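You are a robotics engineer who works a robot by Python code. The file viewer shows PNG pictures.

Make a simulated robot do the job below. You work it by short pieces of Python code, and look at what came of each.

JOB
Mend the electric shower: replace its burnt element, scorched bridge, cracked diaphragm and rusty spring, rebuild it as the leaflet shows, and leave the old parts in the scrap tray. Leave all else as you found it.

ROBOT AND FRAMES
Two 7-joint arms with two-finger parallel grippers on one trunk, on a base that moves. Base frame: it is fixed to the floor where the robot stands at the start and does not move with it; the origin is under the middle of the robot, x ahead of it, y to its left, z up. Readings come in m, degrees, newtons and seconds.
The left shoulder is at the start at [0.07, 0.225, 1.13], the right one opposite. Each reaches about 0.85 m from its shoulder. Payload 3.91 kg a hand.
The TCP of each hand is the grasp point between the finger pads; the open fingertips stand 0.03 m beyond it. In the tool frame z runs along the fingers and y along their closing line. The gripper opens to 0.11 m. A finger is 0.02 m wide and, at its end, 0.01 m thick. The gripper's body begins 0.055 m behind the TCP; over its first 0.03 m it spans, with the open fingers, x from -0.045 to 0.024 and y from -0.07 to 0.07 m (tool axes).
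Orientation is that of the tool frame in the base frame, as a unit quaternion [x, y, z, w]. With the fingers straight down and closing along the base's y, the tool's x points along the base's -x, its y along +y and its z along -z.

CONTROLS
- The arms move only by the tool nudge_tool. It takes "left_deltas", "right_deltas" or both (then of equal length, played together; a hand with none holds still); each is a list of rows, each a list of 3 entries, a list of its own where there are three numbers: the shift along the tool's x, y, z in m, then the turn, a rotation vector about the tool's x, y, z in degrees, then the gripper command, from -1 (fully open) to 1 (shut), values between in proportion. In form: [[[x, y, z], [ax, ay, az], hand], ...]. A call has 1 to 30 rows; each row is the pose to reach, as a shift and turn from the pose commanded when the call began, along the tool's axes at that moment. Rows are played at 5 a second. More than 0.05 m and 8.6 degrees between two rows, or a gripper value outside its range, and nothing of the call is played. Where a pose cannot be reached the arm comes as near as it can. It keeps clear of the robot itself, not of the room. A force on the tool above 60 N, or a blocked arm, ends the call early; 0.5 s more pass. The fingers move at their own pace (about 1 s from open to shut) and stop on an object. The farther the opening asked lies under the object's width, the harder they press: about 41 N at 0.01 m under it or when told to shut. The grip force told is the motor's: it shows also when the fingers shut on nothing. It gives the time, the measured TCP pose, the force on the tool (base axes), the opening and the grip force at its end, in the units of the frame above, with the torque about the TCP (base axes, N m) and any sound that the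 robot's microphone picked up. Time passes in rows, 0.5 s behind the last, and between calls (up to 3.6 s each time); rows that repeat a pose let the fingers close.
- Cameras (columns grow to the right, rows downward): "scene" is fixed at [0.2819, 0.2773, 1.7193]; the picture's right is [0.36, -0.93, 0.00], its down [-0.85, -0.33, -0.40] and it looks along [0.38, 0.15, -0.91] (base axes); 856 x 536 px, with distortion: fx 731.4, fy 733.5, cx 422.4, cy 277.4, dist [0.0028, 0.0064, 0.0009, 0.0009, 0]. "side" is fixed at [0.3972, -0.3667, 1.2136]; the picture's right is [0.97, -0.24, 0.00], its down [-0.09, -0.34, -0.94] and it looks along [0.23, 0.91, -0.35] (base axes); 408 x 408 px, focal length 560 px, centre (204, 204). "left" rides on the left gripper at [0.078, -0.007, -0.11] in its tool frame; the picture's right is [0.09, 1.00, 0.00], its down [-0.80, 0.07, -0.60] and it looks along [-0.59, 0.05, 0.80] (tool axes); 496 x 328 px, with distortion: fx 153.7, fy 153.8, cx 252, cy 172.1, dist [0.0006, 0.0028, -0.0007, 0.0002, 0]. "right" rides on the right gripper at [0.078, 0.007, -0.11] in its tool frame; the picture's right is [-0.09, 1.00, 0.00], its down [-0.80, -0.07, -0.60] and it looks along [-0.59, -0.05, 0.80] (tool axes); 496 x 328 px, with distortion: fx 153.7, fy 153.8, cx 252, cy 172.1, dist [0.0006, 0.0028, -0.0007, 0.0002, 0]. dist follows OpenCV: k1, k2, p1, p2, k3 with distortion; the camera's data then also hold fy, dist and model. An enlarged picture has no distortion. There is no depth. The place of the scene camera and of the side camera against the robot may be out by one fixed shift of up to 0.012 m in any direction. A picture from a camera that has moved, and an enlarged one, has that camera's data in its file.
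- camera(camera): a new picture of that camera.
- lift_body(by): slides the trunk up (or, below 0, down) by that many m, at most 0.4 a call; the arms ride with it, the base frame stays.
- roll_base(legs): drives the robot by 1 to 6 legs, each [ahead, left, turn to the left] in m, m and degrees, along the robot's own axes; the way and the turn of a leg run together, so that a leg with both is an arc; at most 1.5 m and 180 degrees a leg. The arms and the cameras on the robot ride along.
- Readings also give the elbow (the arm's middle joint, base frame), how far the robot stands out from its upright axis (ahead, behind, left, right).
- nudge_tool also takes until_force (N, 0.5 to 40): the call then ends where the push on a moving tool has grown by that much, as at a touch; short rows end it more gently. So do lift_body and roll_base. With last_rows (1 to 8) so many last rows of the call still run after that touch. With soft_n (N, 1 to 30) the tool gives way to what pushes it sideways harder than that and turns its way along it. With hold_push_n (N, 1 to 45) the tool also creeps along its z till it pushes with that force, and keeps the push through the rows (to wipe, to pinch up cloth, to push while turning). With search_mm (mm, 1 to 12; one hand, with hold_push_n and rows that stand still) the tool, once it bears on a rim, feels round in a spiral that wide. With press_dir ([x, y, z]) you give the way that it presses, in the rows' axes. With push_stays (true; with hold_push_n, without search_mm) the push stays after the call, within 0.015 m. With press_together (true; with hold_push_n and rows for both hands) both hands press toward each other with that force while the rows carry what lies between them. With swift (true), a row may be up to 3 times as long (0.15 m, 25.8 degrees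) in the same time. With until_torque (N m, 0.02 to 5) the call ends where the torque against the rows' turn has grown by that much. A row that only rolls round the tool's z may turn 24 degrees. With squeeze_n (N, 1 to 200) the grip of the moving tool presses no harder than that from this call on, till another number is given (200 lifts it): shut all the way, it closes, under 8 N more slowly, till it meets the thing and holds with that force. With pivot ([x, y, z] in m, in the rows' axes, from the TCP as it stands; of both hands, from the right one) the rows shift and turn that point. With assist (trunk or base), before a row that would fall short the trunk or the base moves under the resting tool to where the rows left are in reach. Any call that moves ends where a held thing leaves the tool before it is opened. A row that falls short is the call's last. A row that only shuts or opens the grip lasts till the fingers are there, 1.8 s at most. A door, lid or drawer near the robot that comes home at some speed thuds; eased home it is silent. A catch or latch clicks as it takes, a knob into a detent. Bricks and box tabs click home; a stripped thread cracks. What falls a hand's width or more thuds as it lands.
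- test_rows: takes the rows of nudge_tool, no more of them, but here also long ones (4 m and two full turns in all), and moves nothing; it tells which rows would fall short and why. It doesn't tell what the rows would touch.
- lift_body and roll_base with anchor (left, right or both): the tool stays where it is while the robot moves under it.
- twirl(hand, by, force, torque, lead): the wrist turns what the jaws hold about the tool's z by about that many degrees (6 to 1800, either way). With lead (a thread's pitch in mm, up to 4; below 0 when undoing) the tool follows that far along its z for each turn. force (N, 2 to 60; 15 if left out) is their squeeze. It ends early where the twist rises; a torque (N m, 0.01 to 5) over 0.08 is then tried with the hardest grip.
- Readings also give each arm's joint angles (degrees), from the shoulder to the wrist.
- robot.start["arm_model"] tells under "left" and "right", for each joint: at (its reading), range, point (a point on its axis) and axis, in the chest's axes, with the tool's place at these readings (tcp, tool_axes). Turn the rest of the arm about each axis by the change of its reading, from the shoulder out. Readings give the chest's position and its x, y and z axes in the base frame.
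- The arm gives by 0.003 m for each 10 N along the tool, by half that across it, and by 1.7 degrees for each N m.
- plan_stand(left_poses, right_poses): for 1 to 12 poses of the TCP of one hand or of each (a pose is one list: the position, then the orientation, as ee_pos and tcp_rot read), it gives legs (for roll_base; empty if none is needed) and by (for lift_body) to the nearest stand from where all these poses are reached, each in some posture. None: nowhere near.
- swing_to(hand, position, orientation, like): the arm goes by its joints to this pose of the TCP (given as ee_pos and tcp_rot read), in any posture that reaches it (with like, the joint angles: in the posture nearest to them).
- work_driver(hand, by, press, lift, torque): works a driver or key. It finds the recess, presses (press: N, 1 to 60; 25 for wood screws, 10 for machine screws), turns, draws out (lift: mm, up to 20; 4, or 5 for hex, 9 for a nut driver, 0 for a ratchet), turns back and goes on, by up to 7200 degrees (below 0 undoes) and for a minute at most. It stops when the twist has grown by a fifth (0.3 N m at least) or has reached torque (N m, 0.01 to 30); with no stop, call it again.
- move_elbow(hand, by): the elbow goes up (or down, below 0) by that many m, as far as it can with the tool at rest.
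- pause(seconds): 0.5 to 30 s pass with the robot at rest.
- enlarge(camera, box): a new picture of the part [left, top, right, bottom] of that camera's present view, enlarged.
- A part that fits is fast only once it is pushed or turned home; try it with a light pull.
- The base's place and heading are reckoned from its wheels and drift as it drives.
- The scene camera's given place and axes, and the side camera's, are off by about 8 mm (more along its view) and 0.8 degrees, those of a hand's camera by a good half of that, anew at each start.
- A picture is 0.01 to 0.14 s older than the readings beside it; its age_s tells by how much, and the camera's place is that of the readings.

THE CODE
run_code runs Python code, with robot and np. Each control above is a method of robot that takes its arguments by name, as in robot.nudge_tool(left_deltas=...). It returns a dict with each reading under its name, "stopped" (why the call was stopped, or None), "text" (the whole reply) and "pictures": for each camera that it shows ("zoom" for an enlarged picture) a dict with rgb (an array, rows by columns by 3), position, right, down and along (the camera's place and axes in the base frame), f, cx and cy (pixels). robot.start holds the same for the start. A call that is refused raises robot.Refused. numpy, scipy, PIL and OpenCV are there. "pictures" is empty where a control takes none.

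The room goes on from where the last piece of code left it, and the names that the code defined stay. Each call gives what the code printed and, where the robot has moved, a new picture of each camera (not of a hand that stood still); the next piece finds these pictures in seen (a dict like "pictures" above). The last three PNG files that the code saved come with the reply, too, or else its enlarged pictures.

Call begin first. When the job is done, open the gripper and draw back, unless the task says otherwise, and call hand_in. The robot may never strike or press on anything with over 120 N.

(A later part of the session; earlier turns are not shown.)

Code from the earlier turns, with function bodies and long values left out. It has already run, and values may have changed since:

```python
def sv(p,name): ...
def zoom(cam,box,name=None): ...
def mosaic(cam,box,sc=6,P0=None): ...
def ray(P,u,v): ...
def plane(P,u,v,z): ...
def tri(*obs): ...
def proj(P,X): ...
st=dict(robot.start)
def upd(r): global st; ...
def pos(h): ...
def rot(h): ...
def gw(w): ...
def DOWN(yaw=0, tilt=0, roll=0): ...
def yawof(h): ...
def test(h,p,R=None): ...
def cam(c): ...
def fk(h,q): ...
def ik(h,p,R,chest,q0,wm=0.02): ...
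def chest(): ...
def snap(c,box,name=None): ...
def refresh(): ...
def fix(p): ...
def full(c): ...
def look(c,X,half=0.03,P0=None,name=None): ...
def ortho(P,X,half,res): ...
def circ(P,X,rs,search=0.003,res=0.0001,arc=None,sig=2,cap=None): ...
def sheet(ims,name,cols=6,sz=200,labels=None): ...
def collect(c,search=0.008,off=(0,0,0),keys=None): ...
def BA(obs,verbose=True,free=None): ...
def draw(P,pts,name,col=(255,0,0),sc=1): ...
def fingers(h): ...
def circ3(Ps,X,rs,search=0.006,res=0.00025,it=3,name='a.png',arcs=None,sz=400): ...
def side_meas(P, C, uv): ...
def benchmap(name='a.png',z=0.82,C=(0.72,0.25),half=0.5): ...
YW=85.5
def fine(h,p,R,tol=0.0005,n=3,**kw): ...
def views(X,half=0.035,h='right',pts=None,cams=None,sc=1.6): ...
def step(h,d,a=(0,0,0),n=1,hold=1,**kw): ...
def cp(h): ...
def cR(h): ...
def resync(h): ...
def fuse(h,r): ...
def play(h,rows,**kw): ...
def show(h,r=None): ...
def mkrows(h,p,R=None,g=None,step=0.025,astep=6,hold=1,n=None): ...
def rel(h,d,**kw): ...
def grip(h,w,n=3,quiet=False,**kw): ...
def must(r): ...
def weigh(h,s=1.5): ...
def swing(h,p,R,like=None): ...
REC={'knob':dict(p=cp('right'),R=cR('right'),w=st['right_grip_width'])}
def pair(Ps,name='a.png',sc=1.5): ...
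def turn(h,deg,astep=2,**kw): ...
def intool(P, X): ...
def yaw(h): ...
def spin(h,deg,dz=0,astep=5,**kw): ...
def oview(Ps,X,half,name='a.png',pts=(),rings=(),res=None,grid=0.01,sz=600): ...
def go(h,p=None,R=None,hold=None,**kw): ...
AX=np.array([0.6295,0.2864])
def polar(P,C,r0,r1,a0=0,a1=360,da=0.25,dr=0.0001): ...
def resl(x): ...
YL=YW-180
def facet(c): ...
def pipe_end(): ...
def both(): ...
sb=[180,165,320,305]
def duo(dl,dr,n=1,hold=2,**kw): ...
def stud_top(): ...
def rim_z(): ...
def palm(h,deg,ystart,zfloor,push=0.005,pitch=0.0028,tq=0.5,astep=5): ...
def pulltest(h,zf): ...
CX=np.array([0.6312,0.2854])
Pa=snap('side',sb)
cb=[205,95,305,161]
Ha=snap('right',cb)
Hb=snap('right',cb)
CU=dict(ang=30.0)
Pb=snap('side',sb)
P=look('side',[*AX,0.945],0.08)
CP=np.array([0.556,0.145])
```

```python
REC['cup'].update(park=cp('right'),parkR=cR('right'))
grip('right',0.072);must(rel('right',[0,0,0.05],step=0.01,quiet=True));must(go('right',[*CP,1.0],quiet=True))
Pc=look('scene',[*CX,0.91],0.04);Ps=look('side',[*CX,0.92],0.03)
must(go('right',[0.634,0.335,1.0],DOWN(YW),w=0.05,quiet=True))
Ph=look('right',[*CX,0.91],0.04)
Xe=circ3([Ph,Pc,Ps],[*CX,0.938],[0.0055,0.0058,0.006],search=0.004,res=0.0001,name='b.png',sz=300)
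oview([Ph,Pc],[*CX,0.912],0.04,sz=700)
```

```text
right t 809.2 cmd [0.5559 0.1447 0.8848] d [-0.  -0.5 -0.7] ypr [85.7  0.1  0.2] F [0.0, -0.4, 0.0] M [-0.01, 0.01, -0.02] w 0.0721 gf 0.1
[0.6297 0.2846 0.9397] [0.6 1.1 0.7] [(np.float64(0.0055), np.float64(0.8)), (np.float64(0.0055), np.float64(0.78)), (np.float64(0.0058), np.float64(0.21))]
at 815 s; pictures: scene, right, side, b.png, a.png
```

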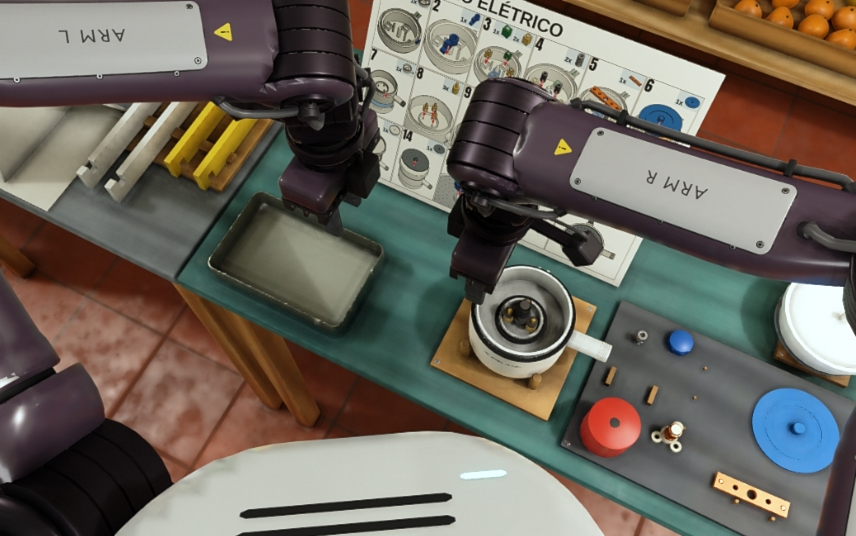

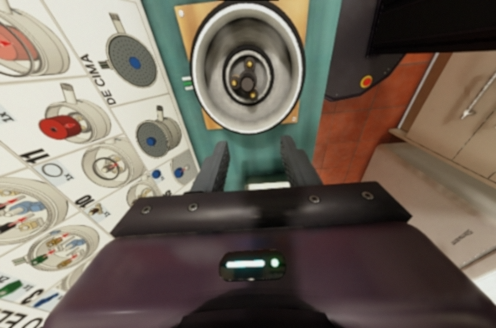

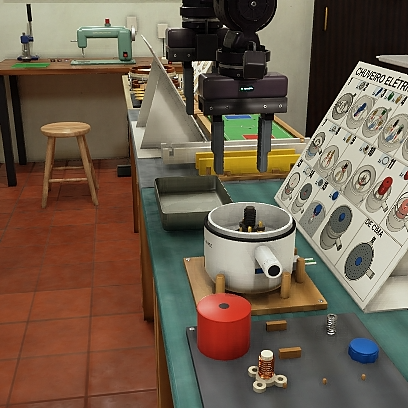

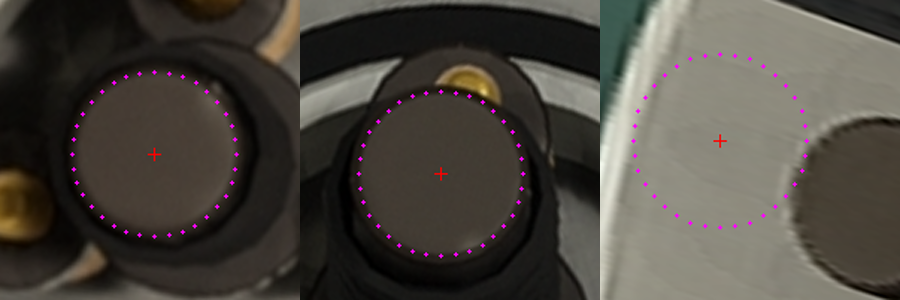

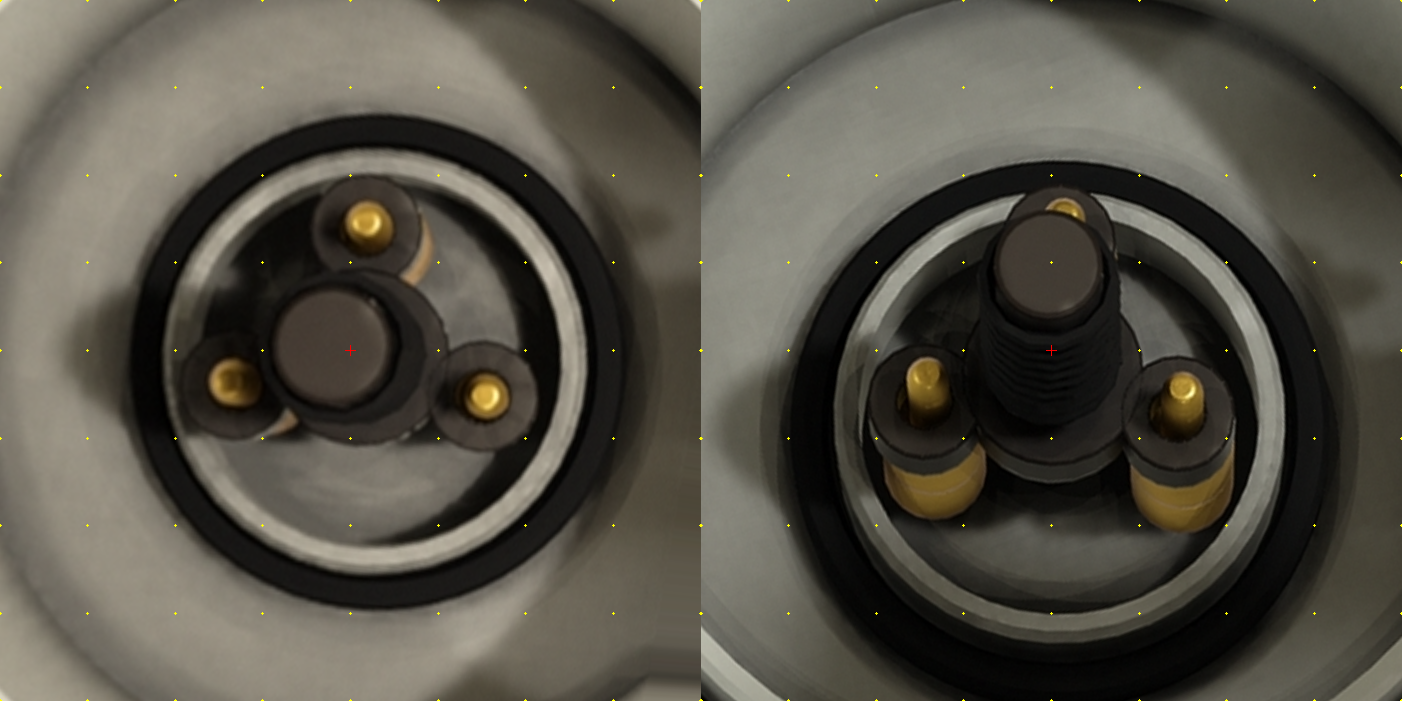

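```python
Xe=circ3([Ph,Pc,Ps],[0.6303,0.2843,0.935],[0.0055,0.0058,0.006],search=0.005,res=0.0001,name='b.png',sz=300)
EL0=dict(Ph=Ph,Pc=Pc,Ps=Ps,X=Xe)
def opix(P,X,half,sz,c,r):
    res=half*2/sz;return proj(P,np.array([X[0]-(r-sz/2)*res,X[1]-(c-sz/2)*res,X[2]]))
for (a,b) in [((367,222),(365,207)),((232,381),(226,367)),((485,396),(481,382))]:
    print(tri((Ph,*opix(Ph,[*CX,0.912],0.04,700,*a)),(Pc,*opix(Pc,[*CX,0.912],0.04,700,*b))))
must(go('right',[0.62,0.12,1.02],DOWN(YW),quiet=True));must(go('right',[0.62,-0.10,1.04],DOWN(YW),quiet=True))
must(go('left',[*Xe[:2],1.02],DOWN(YL),w=0.032,quiet=True))
must(go('left',[*Xe[:2],0.98],DOWN(YL),step=0.01))
must(go('left',[*Xe[:2],0.950],DOWN(YL),step=0.004,until_force=4))
views([*Xe[:2],0.928],0.03,h='left')
```

```text
[0.6302 0.2849 0.9358] [0.4 0.4 0.2] [(np.float64(0.0058), np.float64(0.78)), (np.float64(0.0055), np.float64(0.8)), (np.float64(0.0058), np.float64(0.84))]
(array([0.6453, 0.2833, 0.9166]), array([0.0003, 0.0003]))
(array([0.6278, 0.2989, 0.9149]), array([0.0006, 0.0006]))
(array([0.6259, 0.2701, 0.9158]), array([0.0003, 0.0003]))
left t 826.5 cmd [0.6302 0.2845 0.9803] d [ 0.1 -1.4  0.8] ypr [-94.6   0.1   0.1] F [-0.8, 0.2, -0.6] M [0.0, 0.0, 0.02] w 0.0314 gf 0.1
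left t 828.5 cmd [0.6303 0.285  0.95  ] d [0.3 0.5 0.2] ypr [-94.6   0.1   0.1] F [0.3, -0.4, 0.1] M [0.0, 0.02, 0.0] w 0.0314 gf 0.1
at 829 s; pictures: scene, right, left, side, b.png, v.png
```

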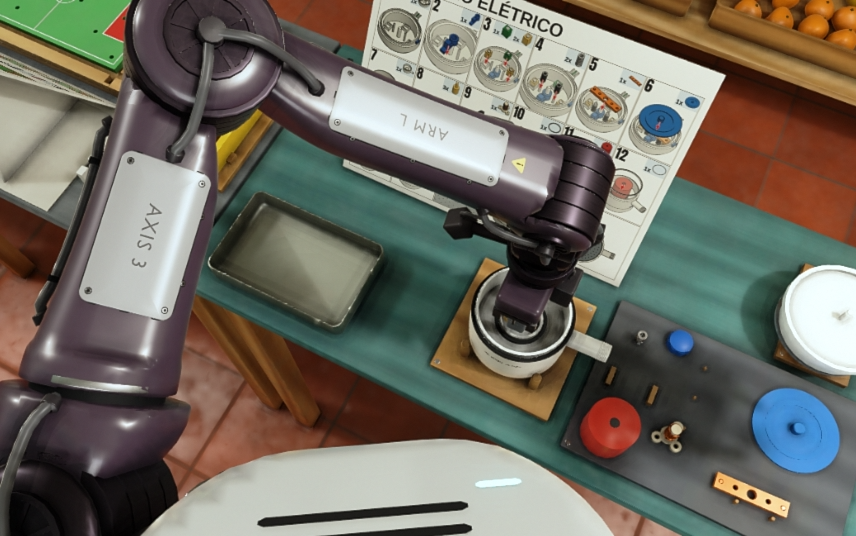

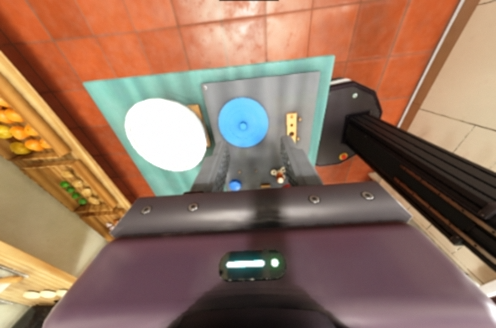

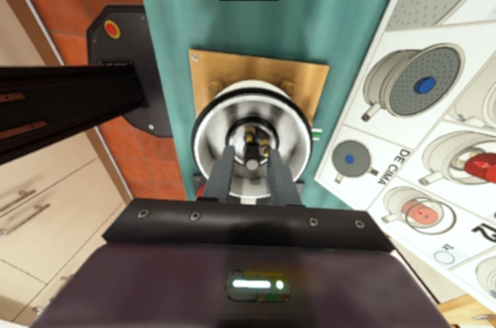

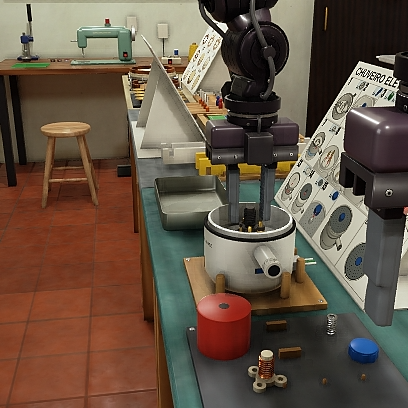

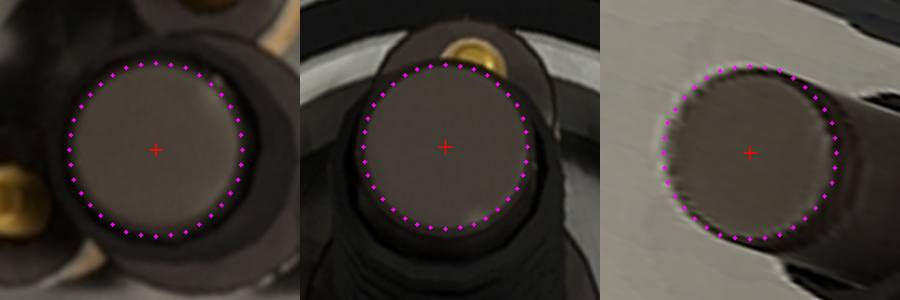

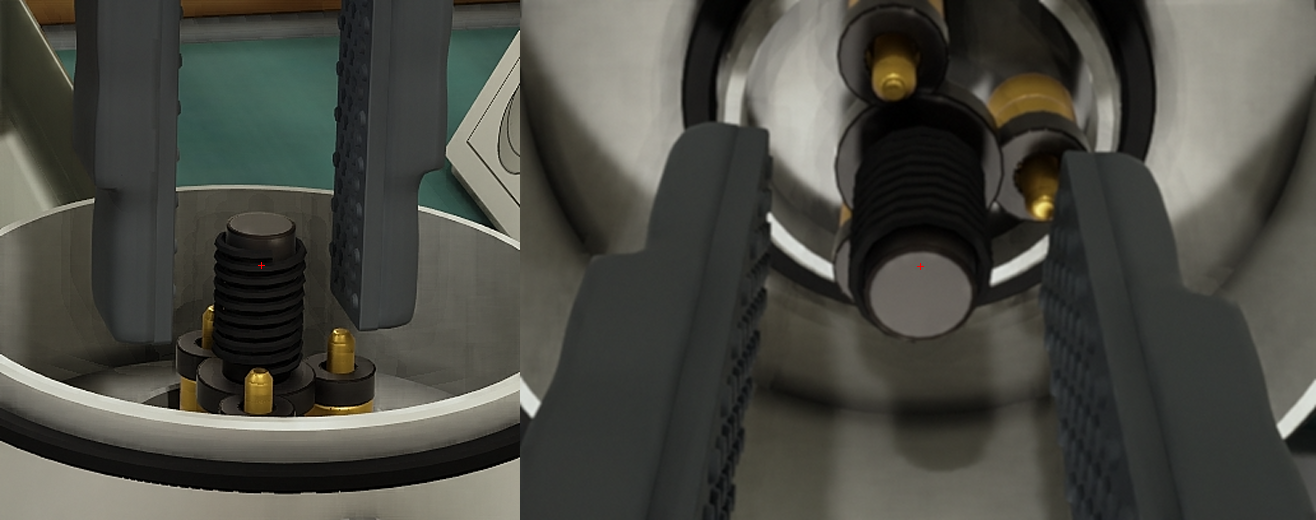

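```python
rel('left',[0.0004,0,0],quiet=True)
grip('left',0.0,squeeze_n=200);weigh('left',1)
REC['elL']=dict(p=cp('left'),w=st['left_grip_width'])
Pa=look('side',[*CX,0.91],0.06)
rel('left',[0,0,0.004],step=0.001,until_force=9);F=weigh('left',1)
Pb=look('side',[*CX,0.91],0.06);pair([Pa,Pb])
```

```text
left t 830.2 cmd [0.6305 0.2856 0.95  ] d [-0.6  1.2  0. ] ypr [-94.5   0.2  -0. ] F [0.6, -0.9, -0.3] M [0.0, 0.0, 0.01] w 0.0143 gf 40.9
left t 831.2 cmd [0.6305 0.2856 0.95  ] d [-0.6  1.2  0. ] ypr [-94.5   0.2  -0. ] F [-0.3, 0.9, 0.0] M [-0.03, 0.01, 0.0] w 0.0143 gf 41.0
left t 832.7 cmd [0.6307 0.2857 0.9537] d [ 0.8  0.4 -0.9] ypr [-94.5   0.2  -0. ] F [0.0, 0.2, 0.1] M [-0.03, 0.02, 0.02] w 0.0143 gf 40.6
left t 833.7 cmd [0.6307 0.2857 0.9537] d [ 0.8  0.4 -1. ] ypr [-94.5   0.2  -0. ] F [0.3, 0.6, 0.6] M [0.02, 0.03, 0.0] w 0.0143 gf 41.0
at 834 s; pictures: scene, left, side, a.png
```

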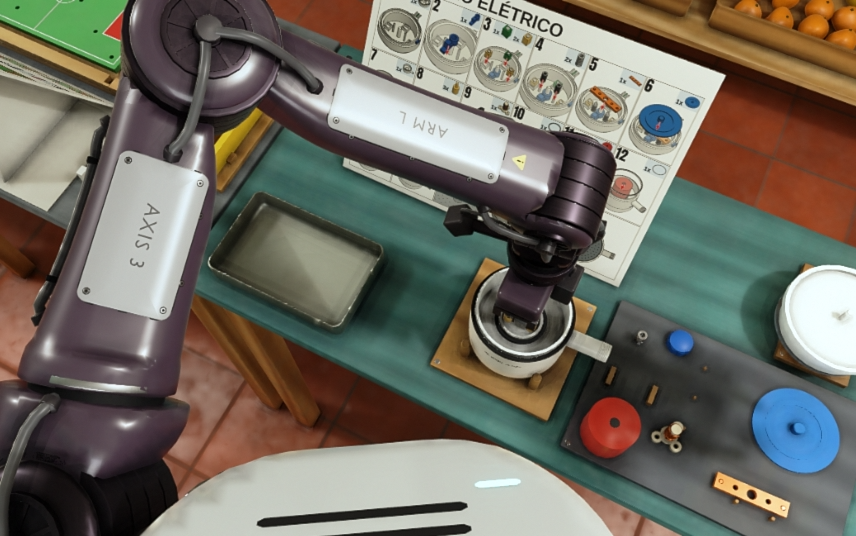

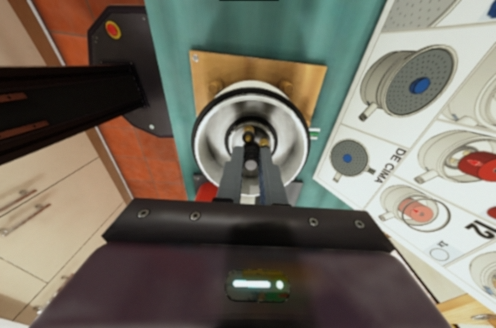

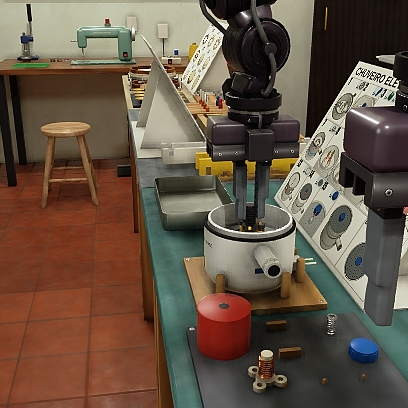

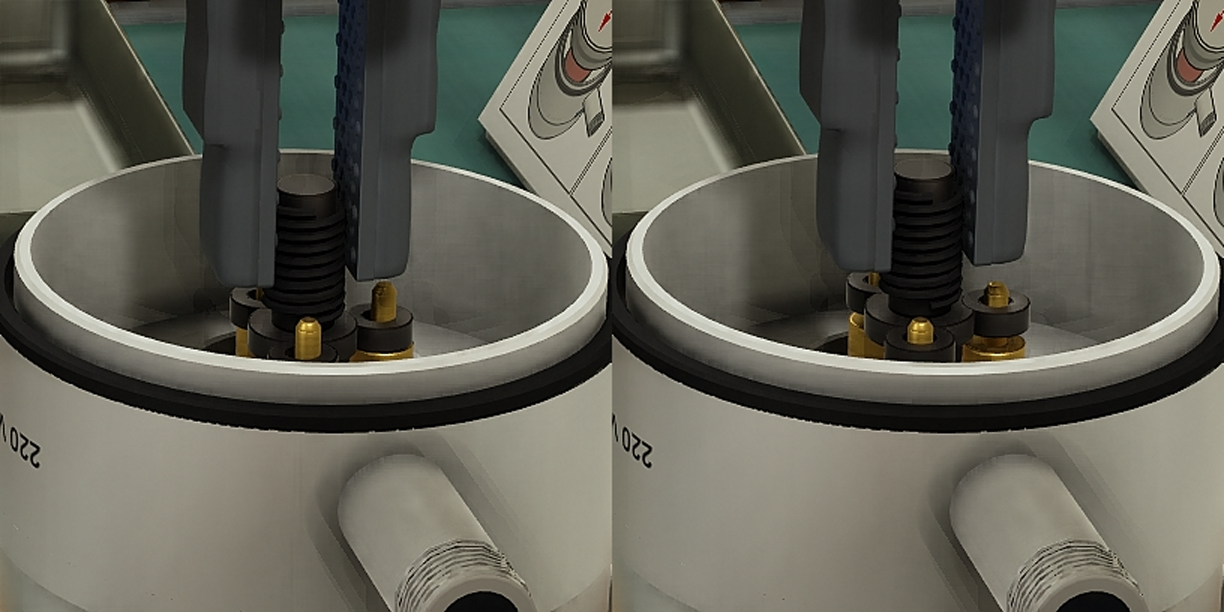

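```python
must(rel('left',[0,0,0.012],step=0.0015,until_force=4));must(rel('left',[0,0,0.05],step=0.008))
Pc=look('scene',[0.63,0.6,0.83],0.12)
must(go('left',[0.63,0.56,1.0],DOWN(YL),quiet=True))
Ph=look('left',[0.63,0.6,0.83],0.12)
oview([Ph,Pc],[0.63,0.6,0.82],0.13,grid=0.02,sz=650)
P=look('scene',[*CX,0.9],0.06,name='b.png')
```

```text
left t 835.7 cmd [0.6304 0.2855 0.9659] d [-1.1 -0.8  0.5] ypr [-94.5   0.2  -0. ] F [0.1, -0.3, 0.1] M [0.01, 0.02, 0.01] w 0.0143 gf 41.4
left t 837.8 cmd [0.6306 0.2852 1.0161] d [ 0.9 -1.4  0.7] ypr [-94.5   0.2  -0. ] F [-0.8, -0.2, -0.3] M [0.01, -0.01, -0.02] w 0.0143 gf 41.0
at 841 s; pictures: scene, left, side, a.png, b.png
```

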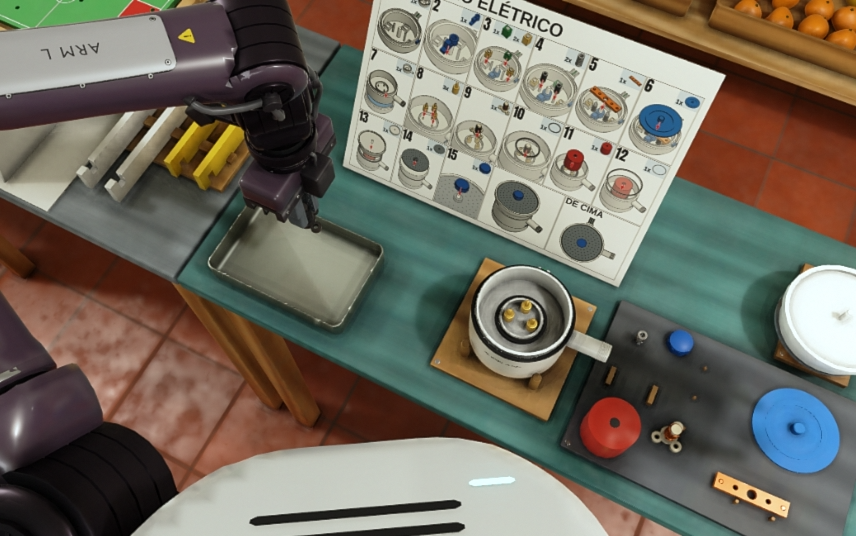

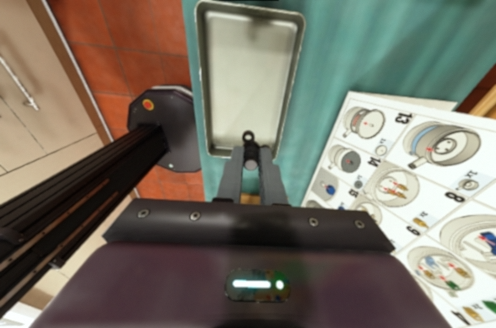

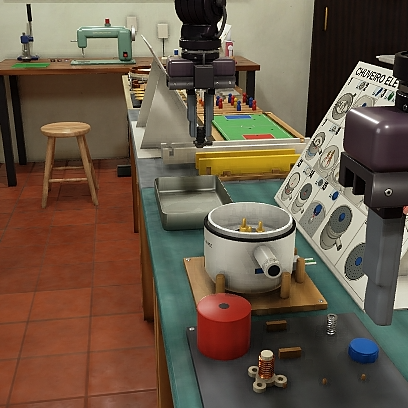

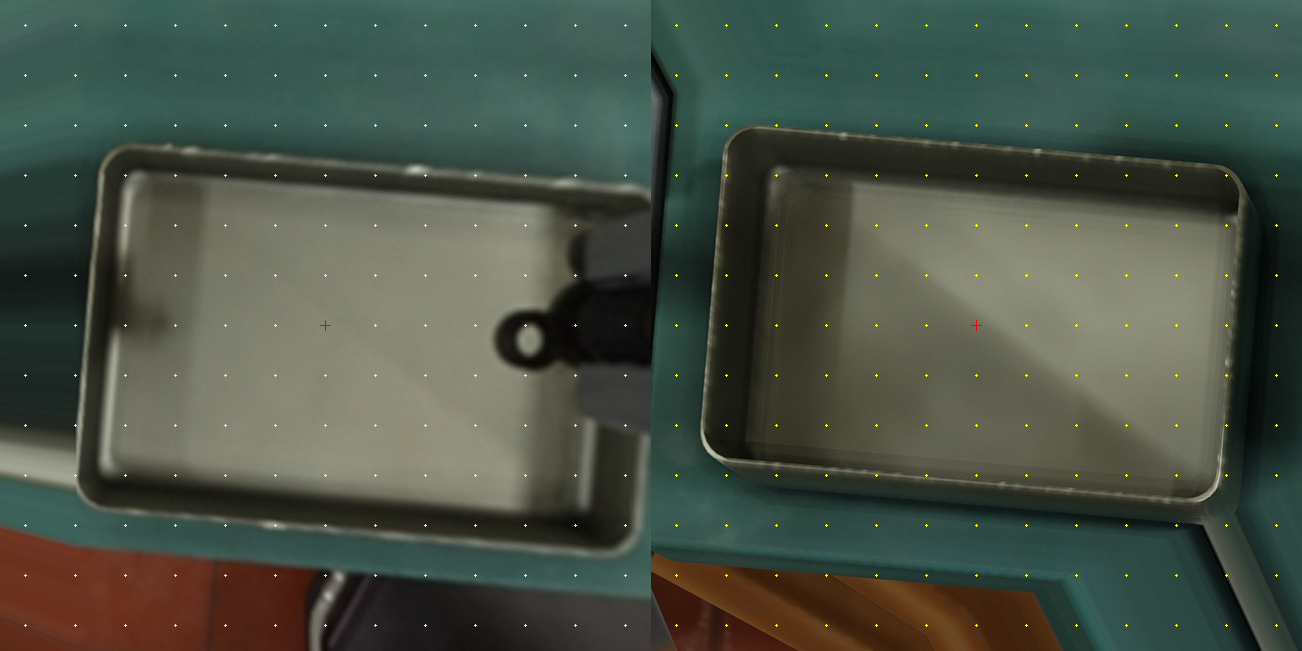

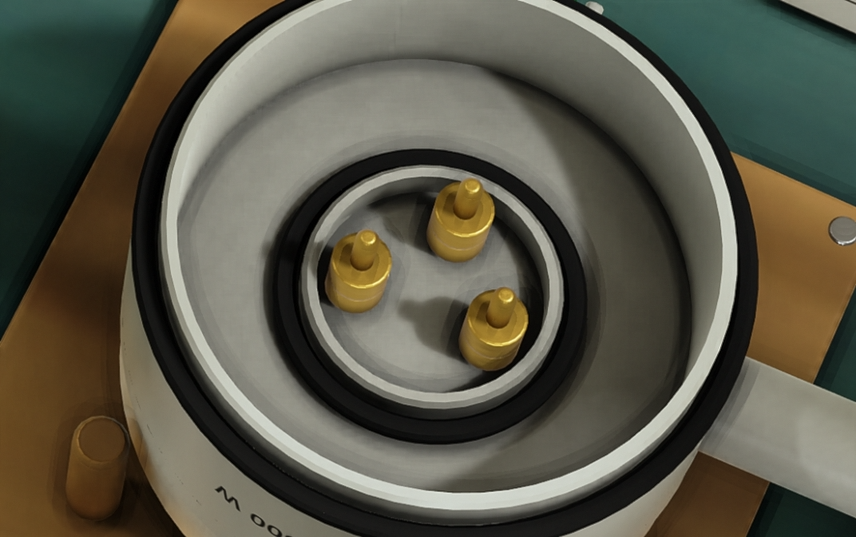

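```python
def setdown(h,xy,R,zsafe,zexp,w,up=0.05):
    must(go(h,[*xy,zsafe],R,quiet=True))
    must(go(h,[*xy,zexp+0.012],R,step=0.01,until_force=4,quiet=True))
    r=go(h,[*xy,zexp-0.012],step=0.001,until_force=2.5)
    assert r['stopped']
    rel(h,[0,0,-0.0005],quiet=True);weigh(h,0.7)
    p=cp(h);grip(h,w,quiet=True);must(rel(h,[0,0,up],step=0.01,quiet=True));return p
setdown('left',[0.655,0.653],DOWN(YL),0.96,0.869,0.028)
must(go('left',[0.62,0.55,1.0],quiet=True))
P=look('left',[0.63,0.63,0.83],0.07,name='a.png')
```

```text
left t 851.0 cmd [0.6547 0.6528 0.8701] d [-0.7 -0.8 -0. ] ypr [-94.5  -0.3   0.2] F [0.1, -0.2, -0.4] M [0.01, 0.01, -0.02] w 0.0143 gf 41.1
   > stopped in row 13 (left hand): the force on the tool changed by as much as was asked; the commanded pose now lies on the row's line, as far along as the tool got
left t 852.4 cmd [0.6547 0.6528 0.8696] d [-0.6 -0.7  0.4] ypr [-94.5  -0.2   0.1] F [-0.2, -0.7, 4.5] M [0.05, 0.04, -0.01] w 0.0143 gf 41.0
   !! estimate off [-0.6531 -4.2092  1.0041]
at 858 s; pictures: scene, left, side, a.png
```

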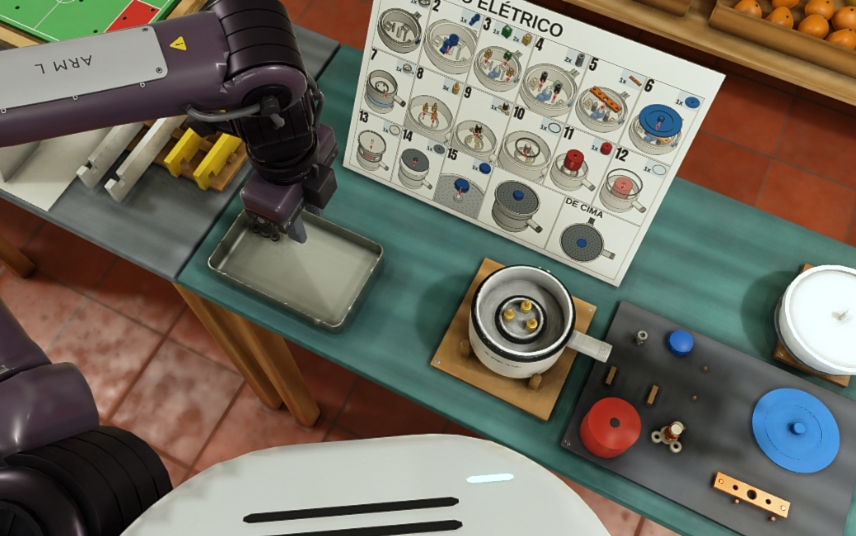

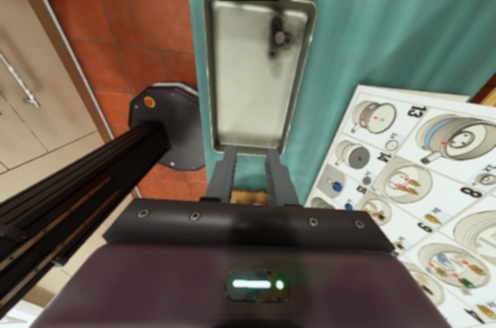

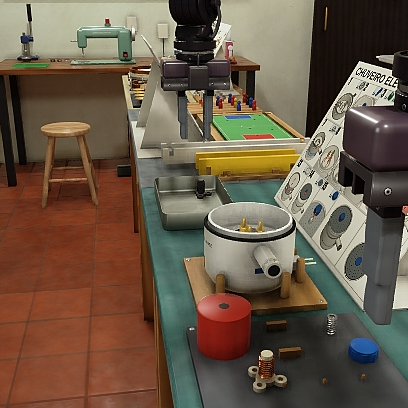

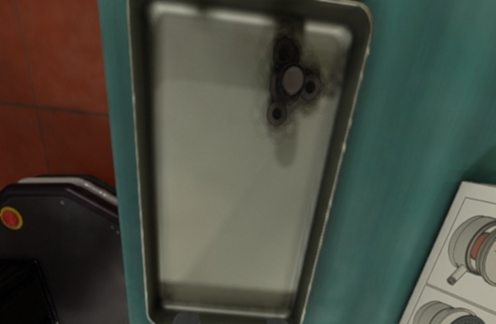

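```python
Pk1=look('side',[0.626,0.224,0.868],0.02)
Pg=look('side',[0.70,0.28,0.855],0.03)
must(go('left',[0.63,0.45,1.03],DOWN(YL),quiet=True))
must(go('left',[0.69,0.30,1.0],DOWN(YL-90),quiet=True,astep=7))
Pg2=look('left',[0.70,0.28,0.855],0.04)
pair([Pk1,Pg],'a.png',1.7);pair([Pg2],'b.png',2)
```

```text
at 864 s; pictures: scene, left, side, a.png, b.png
```

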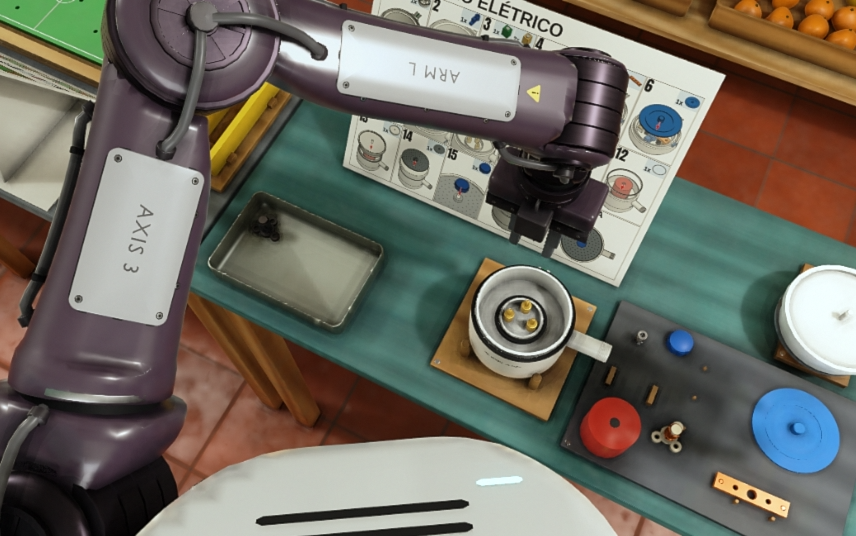

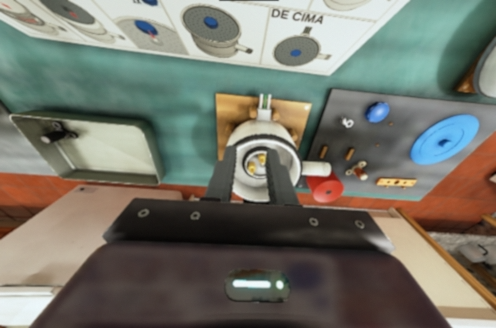

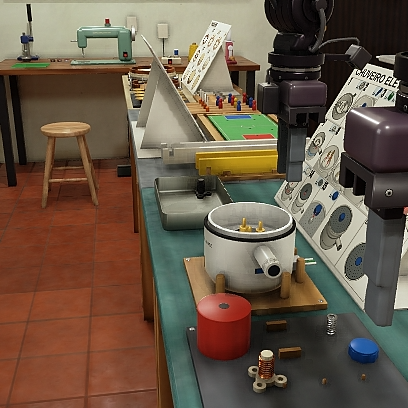

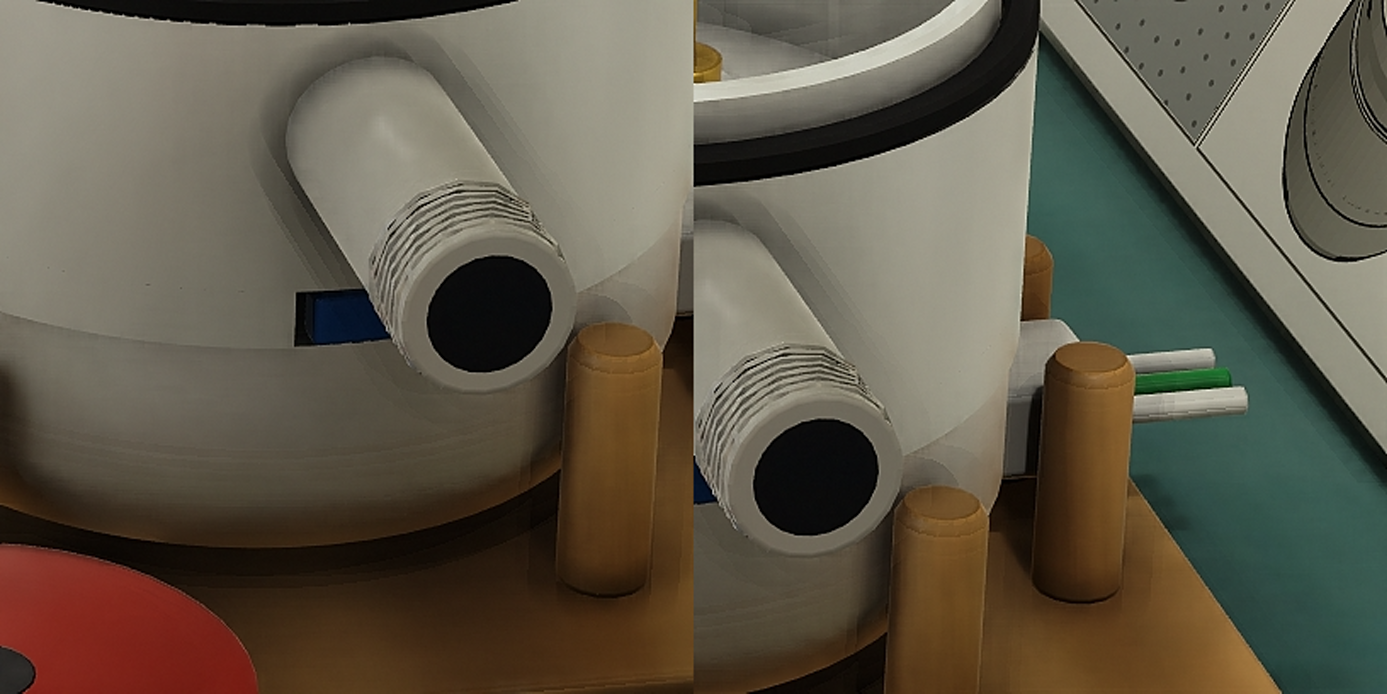

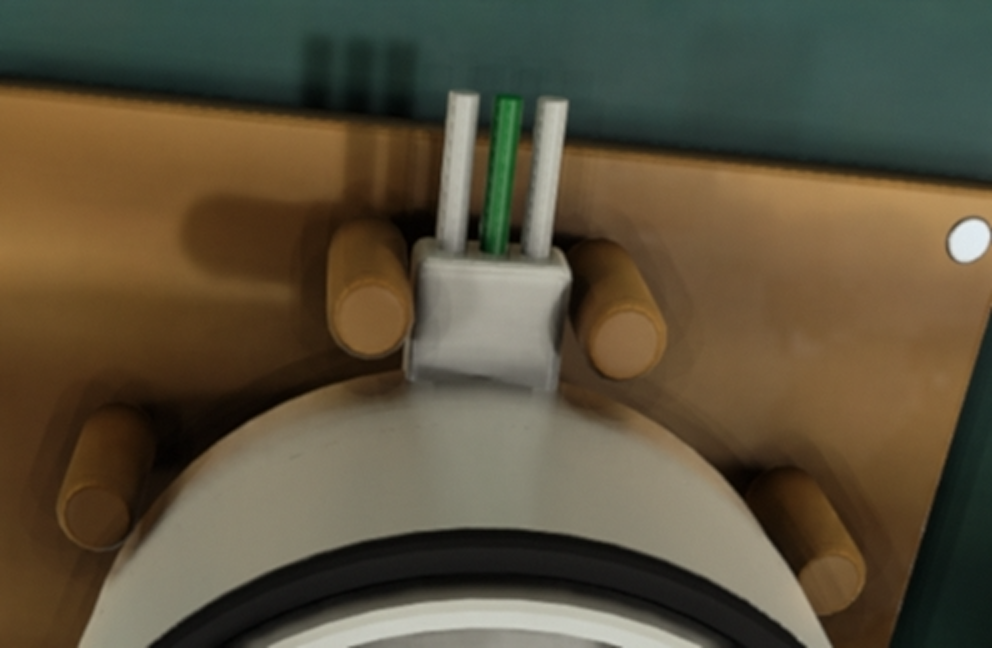

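```python
must(go('left',[0.66,0.50,1.03],DOWN(YL),quiet=True,astep=7))
must(go('right',[0.62,0.12,1.02],DOWN(YW),w=0.068,quiet=True))
must(go('right',[0.6305,0.285,1.0],DOWN(YW),quiet=True))
Ph=look('right',[*CX,0.92],0.065);C,r_,s,_=circ(Ph,[*CX,0.923],[0.053],0.004,0.0002);print(C,s)
BX=np.array([0.6305,0.2850])
must(go('right',[*BX,0.96],DOWN(YW),step=0.01))
must(go('right',[*BX,0.9285],DOWN(YW),step=0.003,until_force=4))
for w in(0.078,0.084,0.090,0.10,0.11):
    grip('right',w,squeeze_n=200)
views([*BX,0.91],0.06)
```

```text
[0.6294 0.2844 0.923 ] 0.7798337393723724
right t 874.6 cmd [0.6303 0.2849 0.9592] d [-0.5 -0.2 -2.4] ypr [85.4  0.1 -0.1] F [0.0, 0.9, 0.0] M [0.01, 0.03, -0.03] w 0.0678 gf 0.1
right t 877.2 cmd [0.6303 0.2847 0.928 ] d [-1.  -1.3 -2. ] ypr [85.4  0.1 -0.1] F [-0.2, -1.0, 1.1] M [0.0, 0.02, -0.02] w 0.0678 gf 0.1
right t 878.4 cmd [0.63   0.2845 0.9278] d [-0.9 -0.8 -0.9] ypr [85.4  0.1 -0.1] F [0.1, 0.0, 0.2] M [0.01, -0.02, -0.01] w 0.0782 gf 0.1
right t 879.6 cmd [0.63   0.2845 0.9278] d [-0.9 -1.4  0. ] ypr [85.2  0.2 -0. ] F [2.7, -1.1, 2.8] M [-0.02, 0.03, 0.04] w 0.0835 gf 0.1
right t 885.2 cmd [0.63   0.2845 0.9278] d [-1.  -1.2  0. ] ypr [85.2  0.3 -0. ] F [3.0, -0.7, 1.7] M [0.0, -0.04, 0.02] w 0.085 gf 0.0
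right t 890.8 cmd [0.63   0.2845 0.9278] d [-1.1 -1.2  0. ] ypr [85.2  0.3 -0. ] F [1.6, -1.3, 2.0] M [0.03, -0.02, -0.01] w 0.0861 gf 0.1
right t 896.5 cmd [0.63   0.2845 0.9278] d [-1.1 -1.1  0. ] ypr [85.2  0.3 -0. ] F [2.0, -0.5, 2.1] M [0.06, -0.01, -0.02] w 0.0861 gf 0.1
at 897 s; pictures: scene, right, left, side, v.png
```

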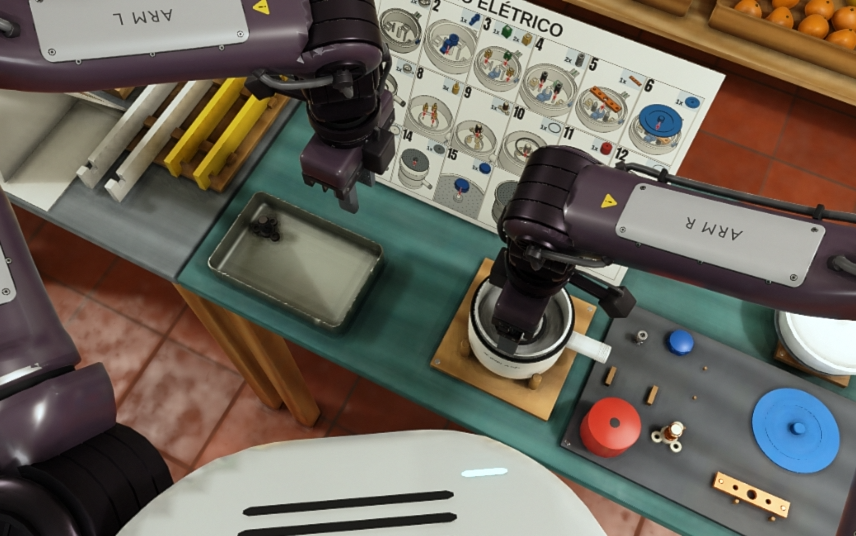

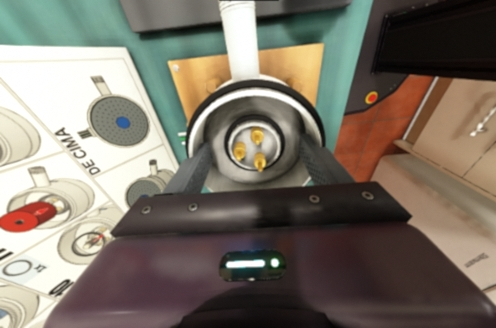

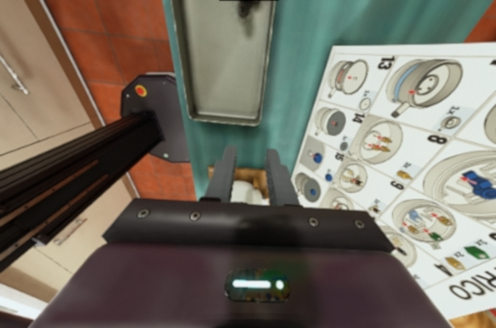

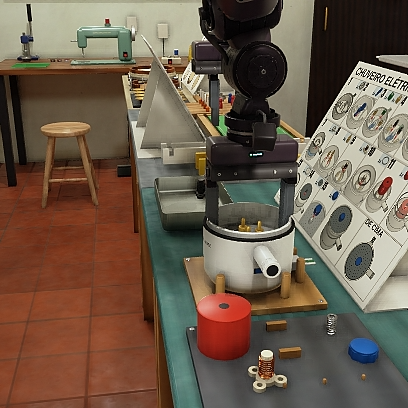

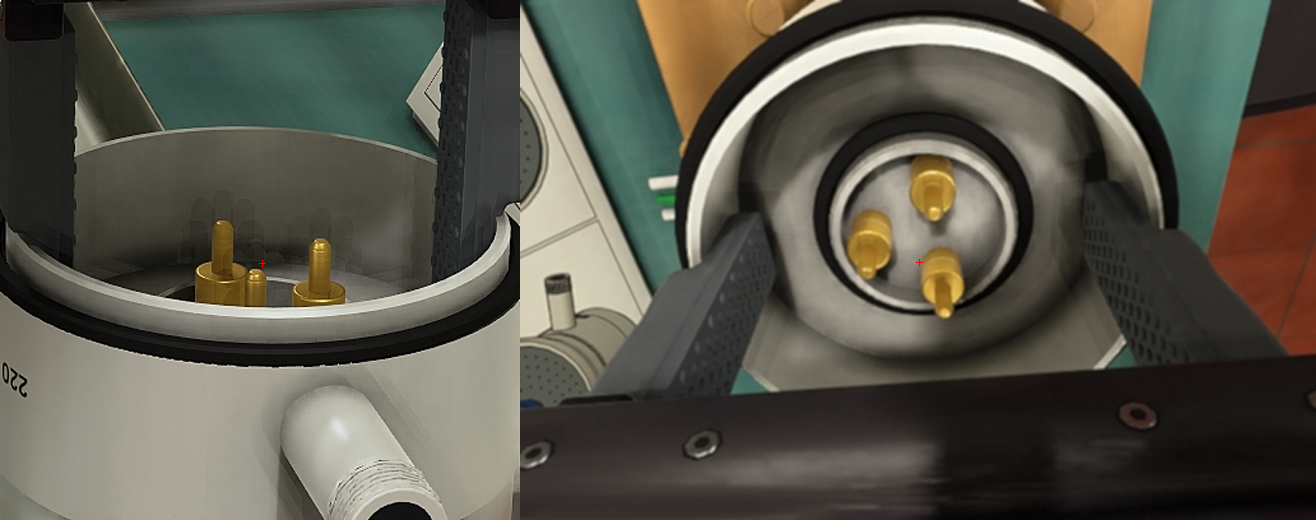

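```python
REC['body']=dict(p=cp('right'),R=cR('right'))
Pa=snap('side',sb)
rel('right',[0,0,0.005],step=0.001,until_force=10);F=weigh('right',1)
Pb=snap('side',sb);pair([Pa,Pb])
```

```text
right t 900.5 cmd [0.63   0.2845 0.9328] d [-0.9 -0.5 -3. ] ypr [85.1  0.3  0.1] F [1.9, -1.5, -7.5] M [-0.11, -0.11, -0.26] w 0.0861 gf 0.0
right t 901.6 cmd [0.63   0.2845 0.9328] d [-0.9 -0.5 -2.8] ypr [85.1  0.3 -0. ] F [2.7, -2.5, -7.5] M [-0.09, -0.08, -0.21] w 0.0861 gf 0.1
at 902 s; pictures: scene, side, a.png
```

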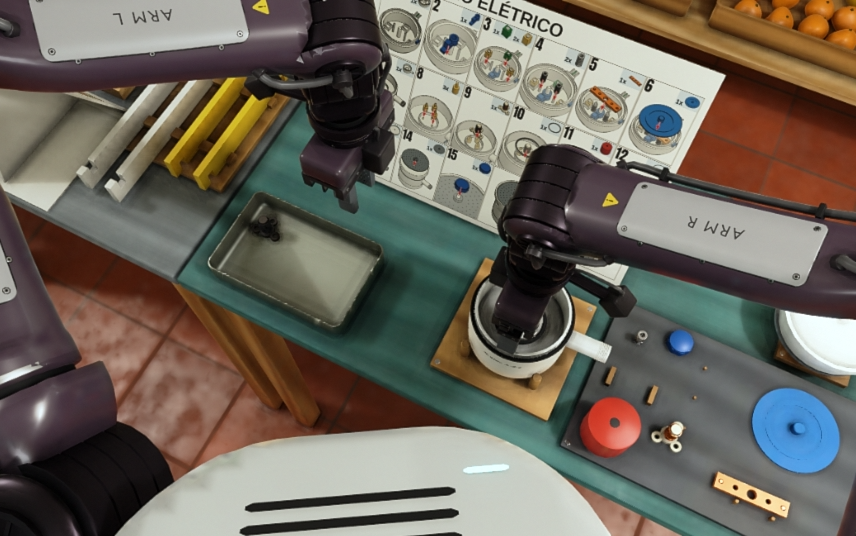

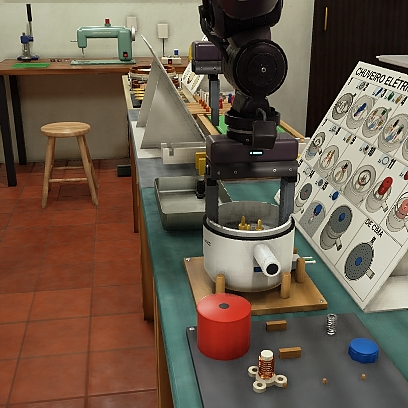

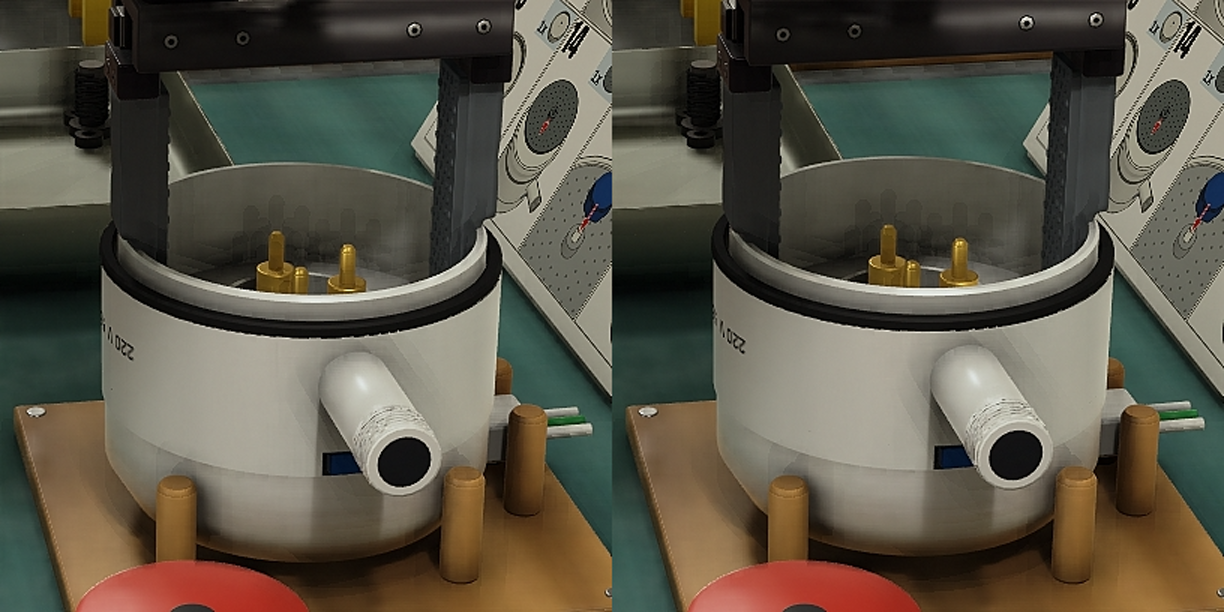

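```python
rel('right',[-0.0003,0,-0.005],step=0.001);turn('right',-0.3)
P=look('side',[0.63,0.25,0.85],0.07)
th=np.radians(np.arange(170,350,6))
pts=[[0.6297+r*np.cos(t),0.2848+r*np.sin(t),z] for r,z in[(0.061,0.864),(0.061,0.85),(0.052,0.8275)] for t in th]
draw(P,pts,'a.png',sc=2.6)
RL=DOWN(YL,40);uL=np.array([np.cos(np.radians(YW)),np.sin(np.radians(YW)),0])
def tcpL(r,z): return np.array([0.6297,0.2848,z])+uL*r-RL.apply([-0.01,0,0.03])
print(tcpL(0.061,0.857),test('left',tcpL(0.061,0.857),RL))
```

```text
right t 905.5 cmd [0.6296 0.2846 0.9282] d [-0.6  0.7  1.7] ypr [85.1  0.6 -0.1] F [0.8, -1.8, 0.1] M [-0.22, -0.19, -0.26] w 0.0861 gf 0.2
right t 906.1 cmd [0.6296 0.2846 0.9282] d [0.2 0.7 0.1] ypr [84.9  0.4 -0.3] F [1.5, -3.3, -1.7] M [-0.18, -0.16, -0.19] w 0.0861 gf 0.0
[0.6366 0.3725 0.8736] every row is in reach
at 907 s; pictures: scene, side, a.png
```

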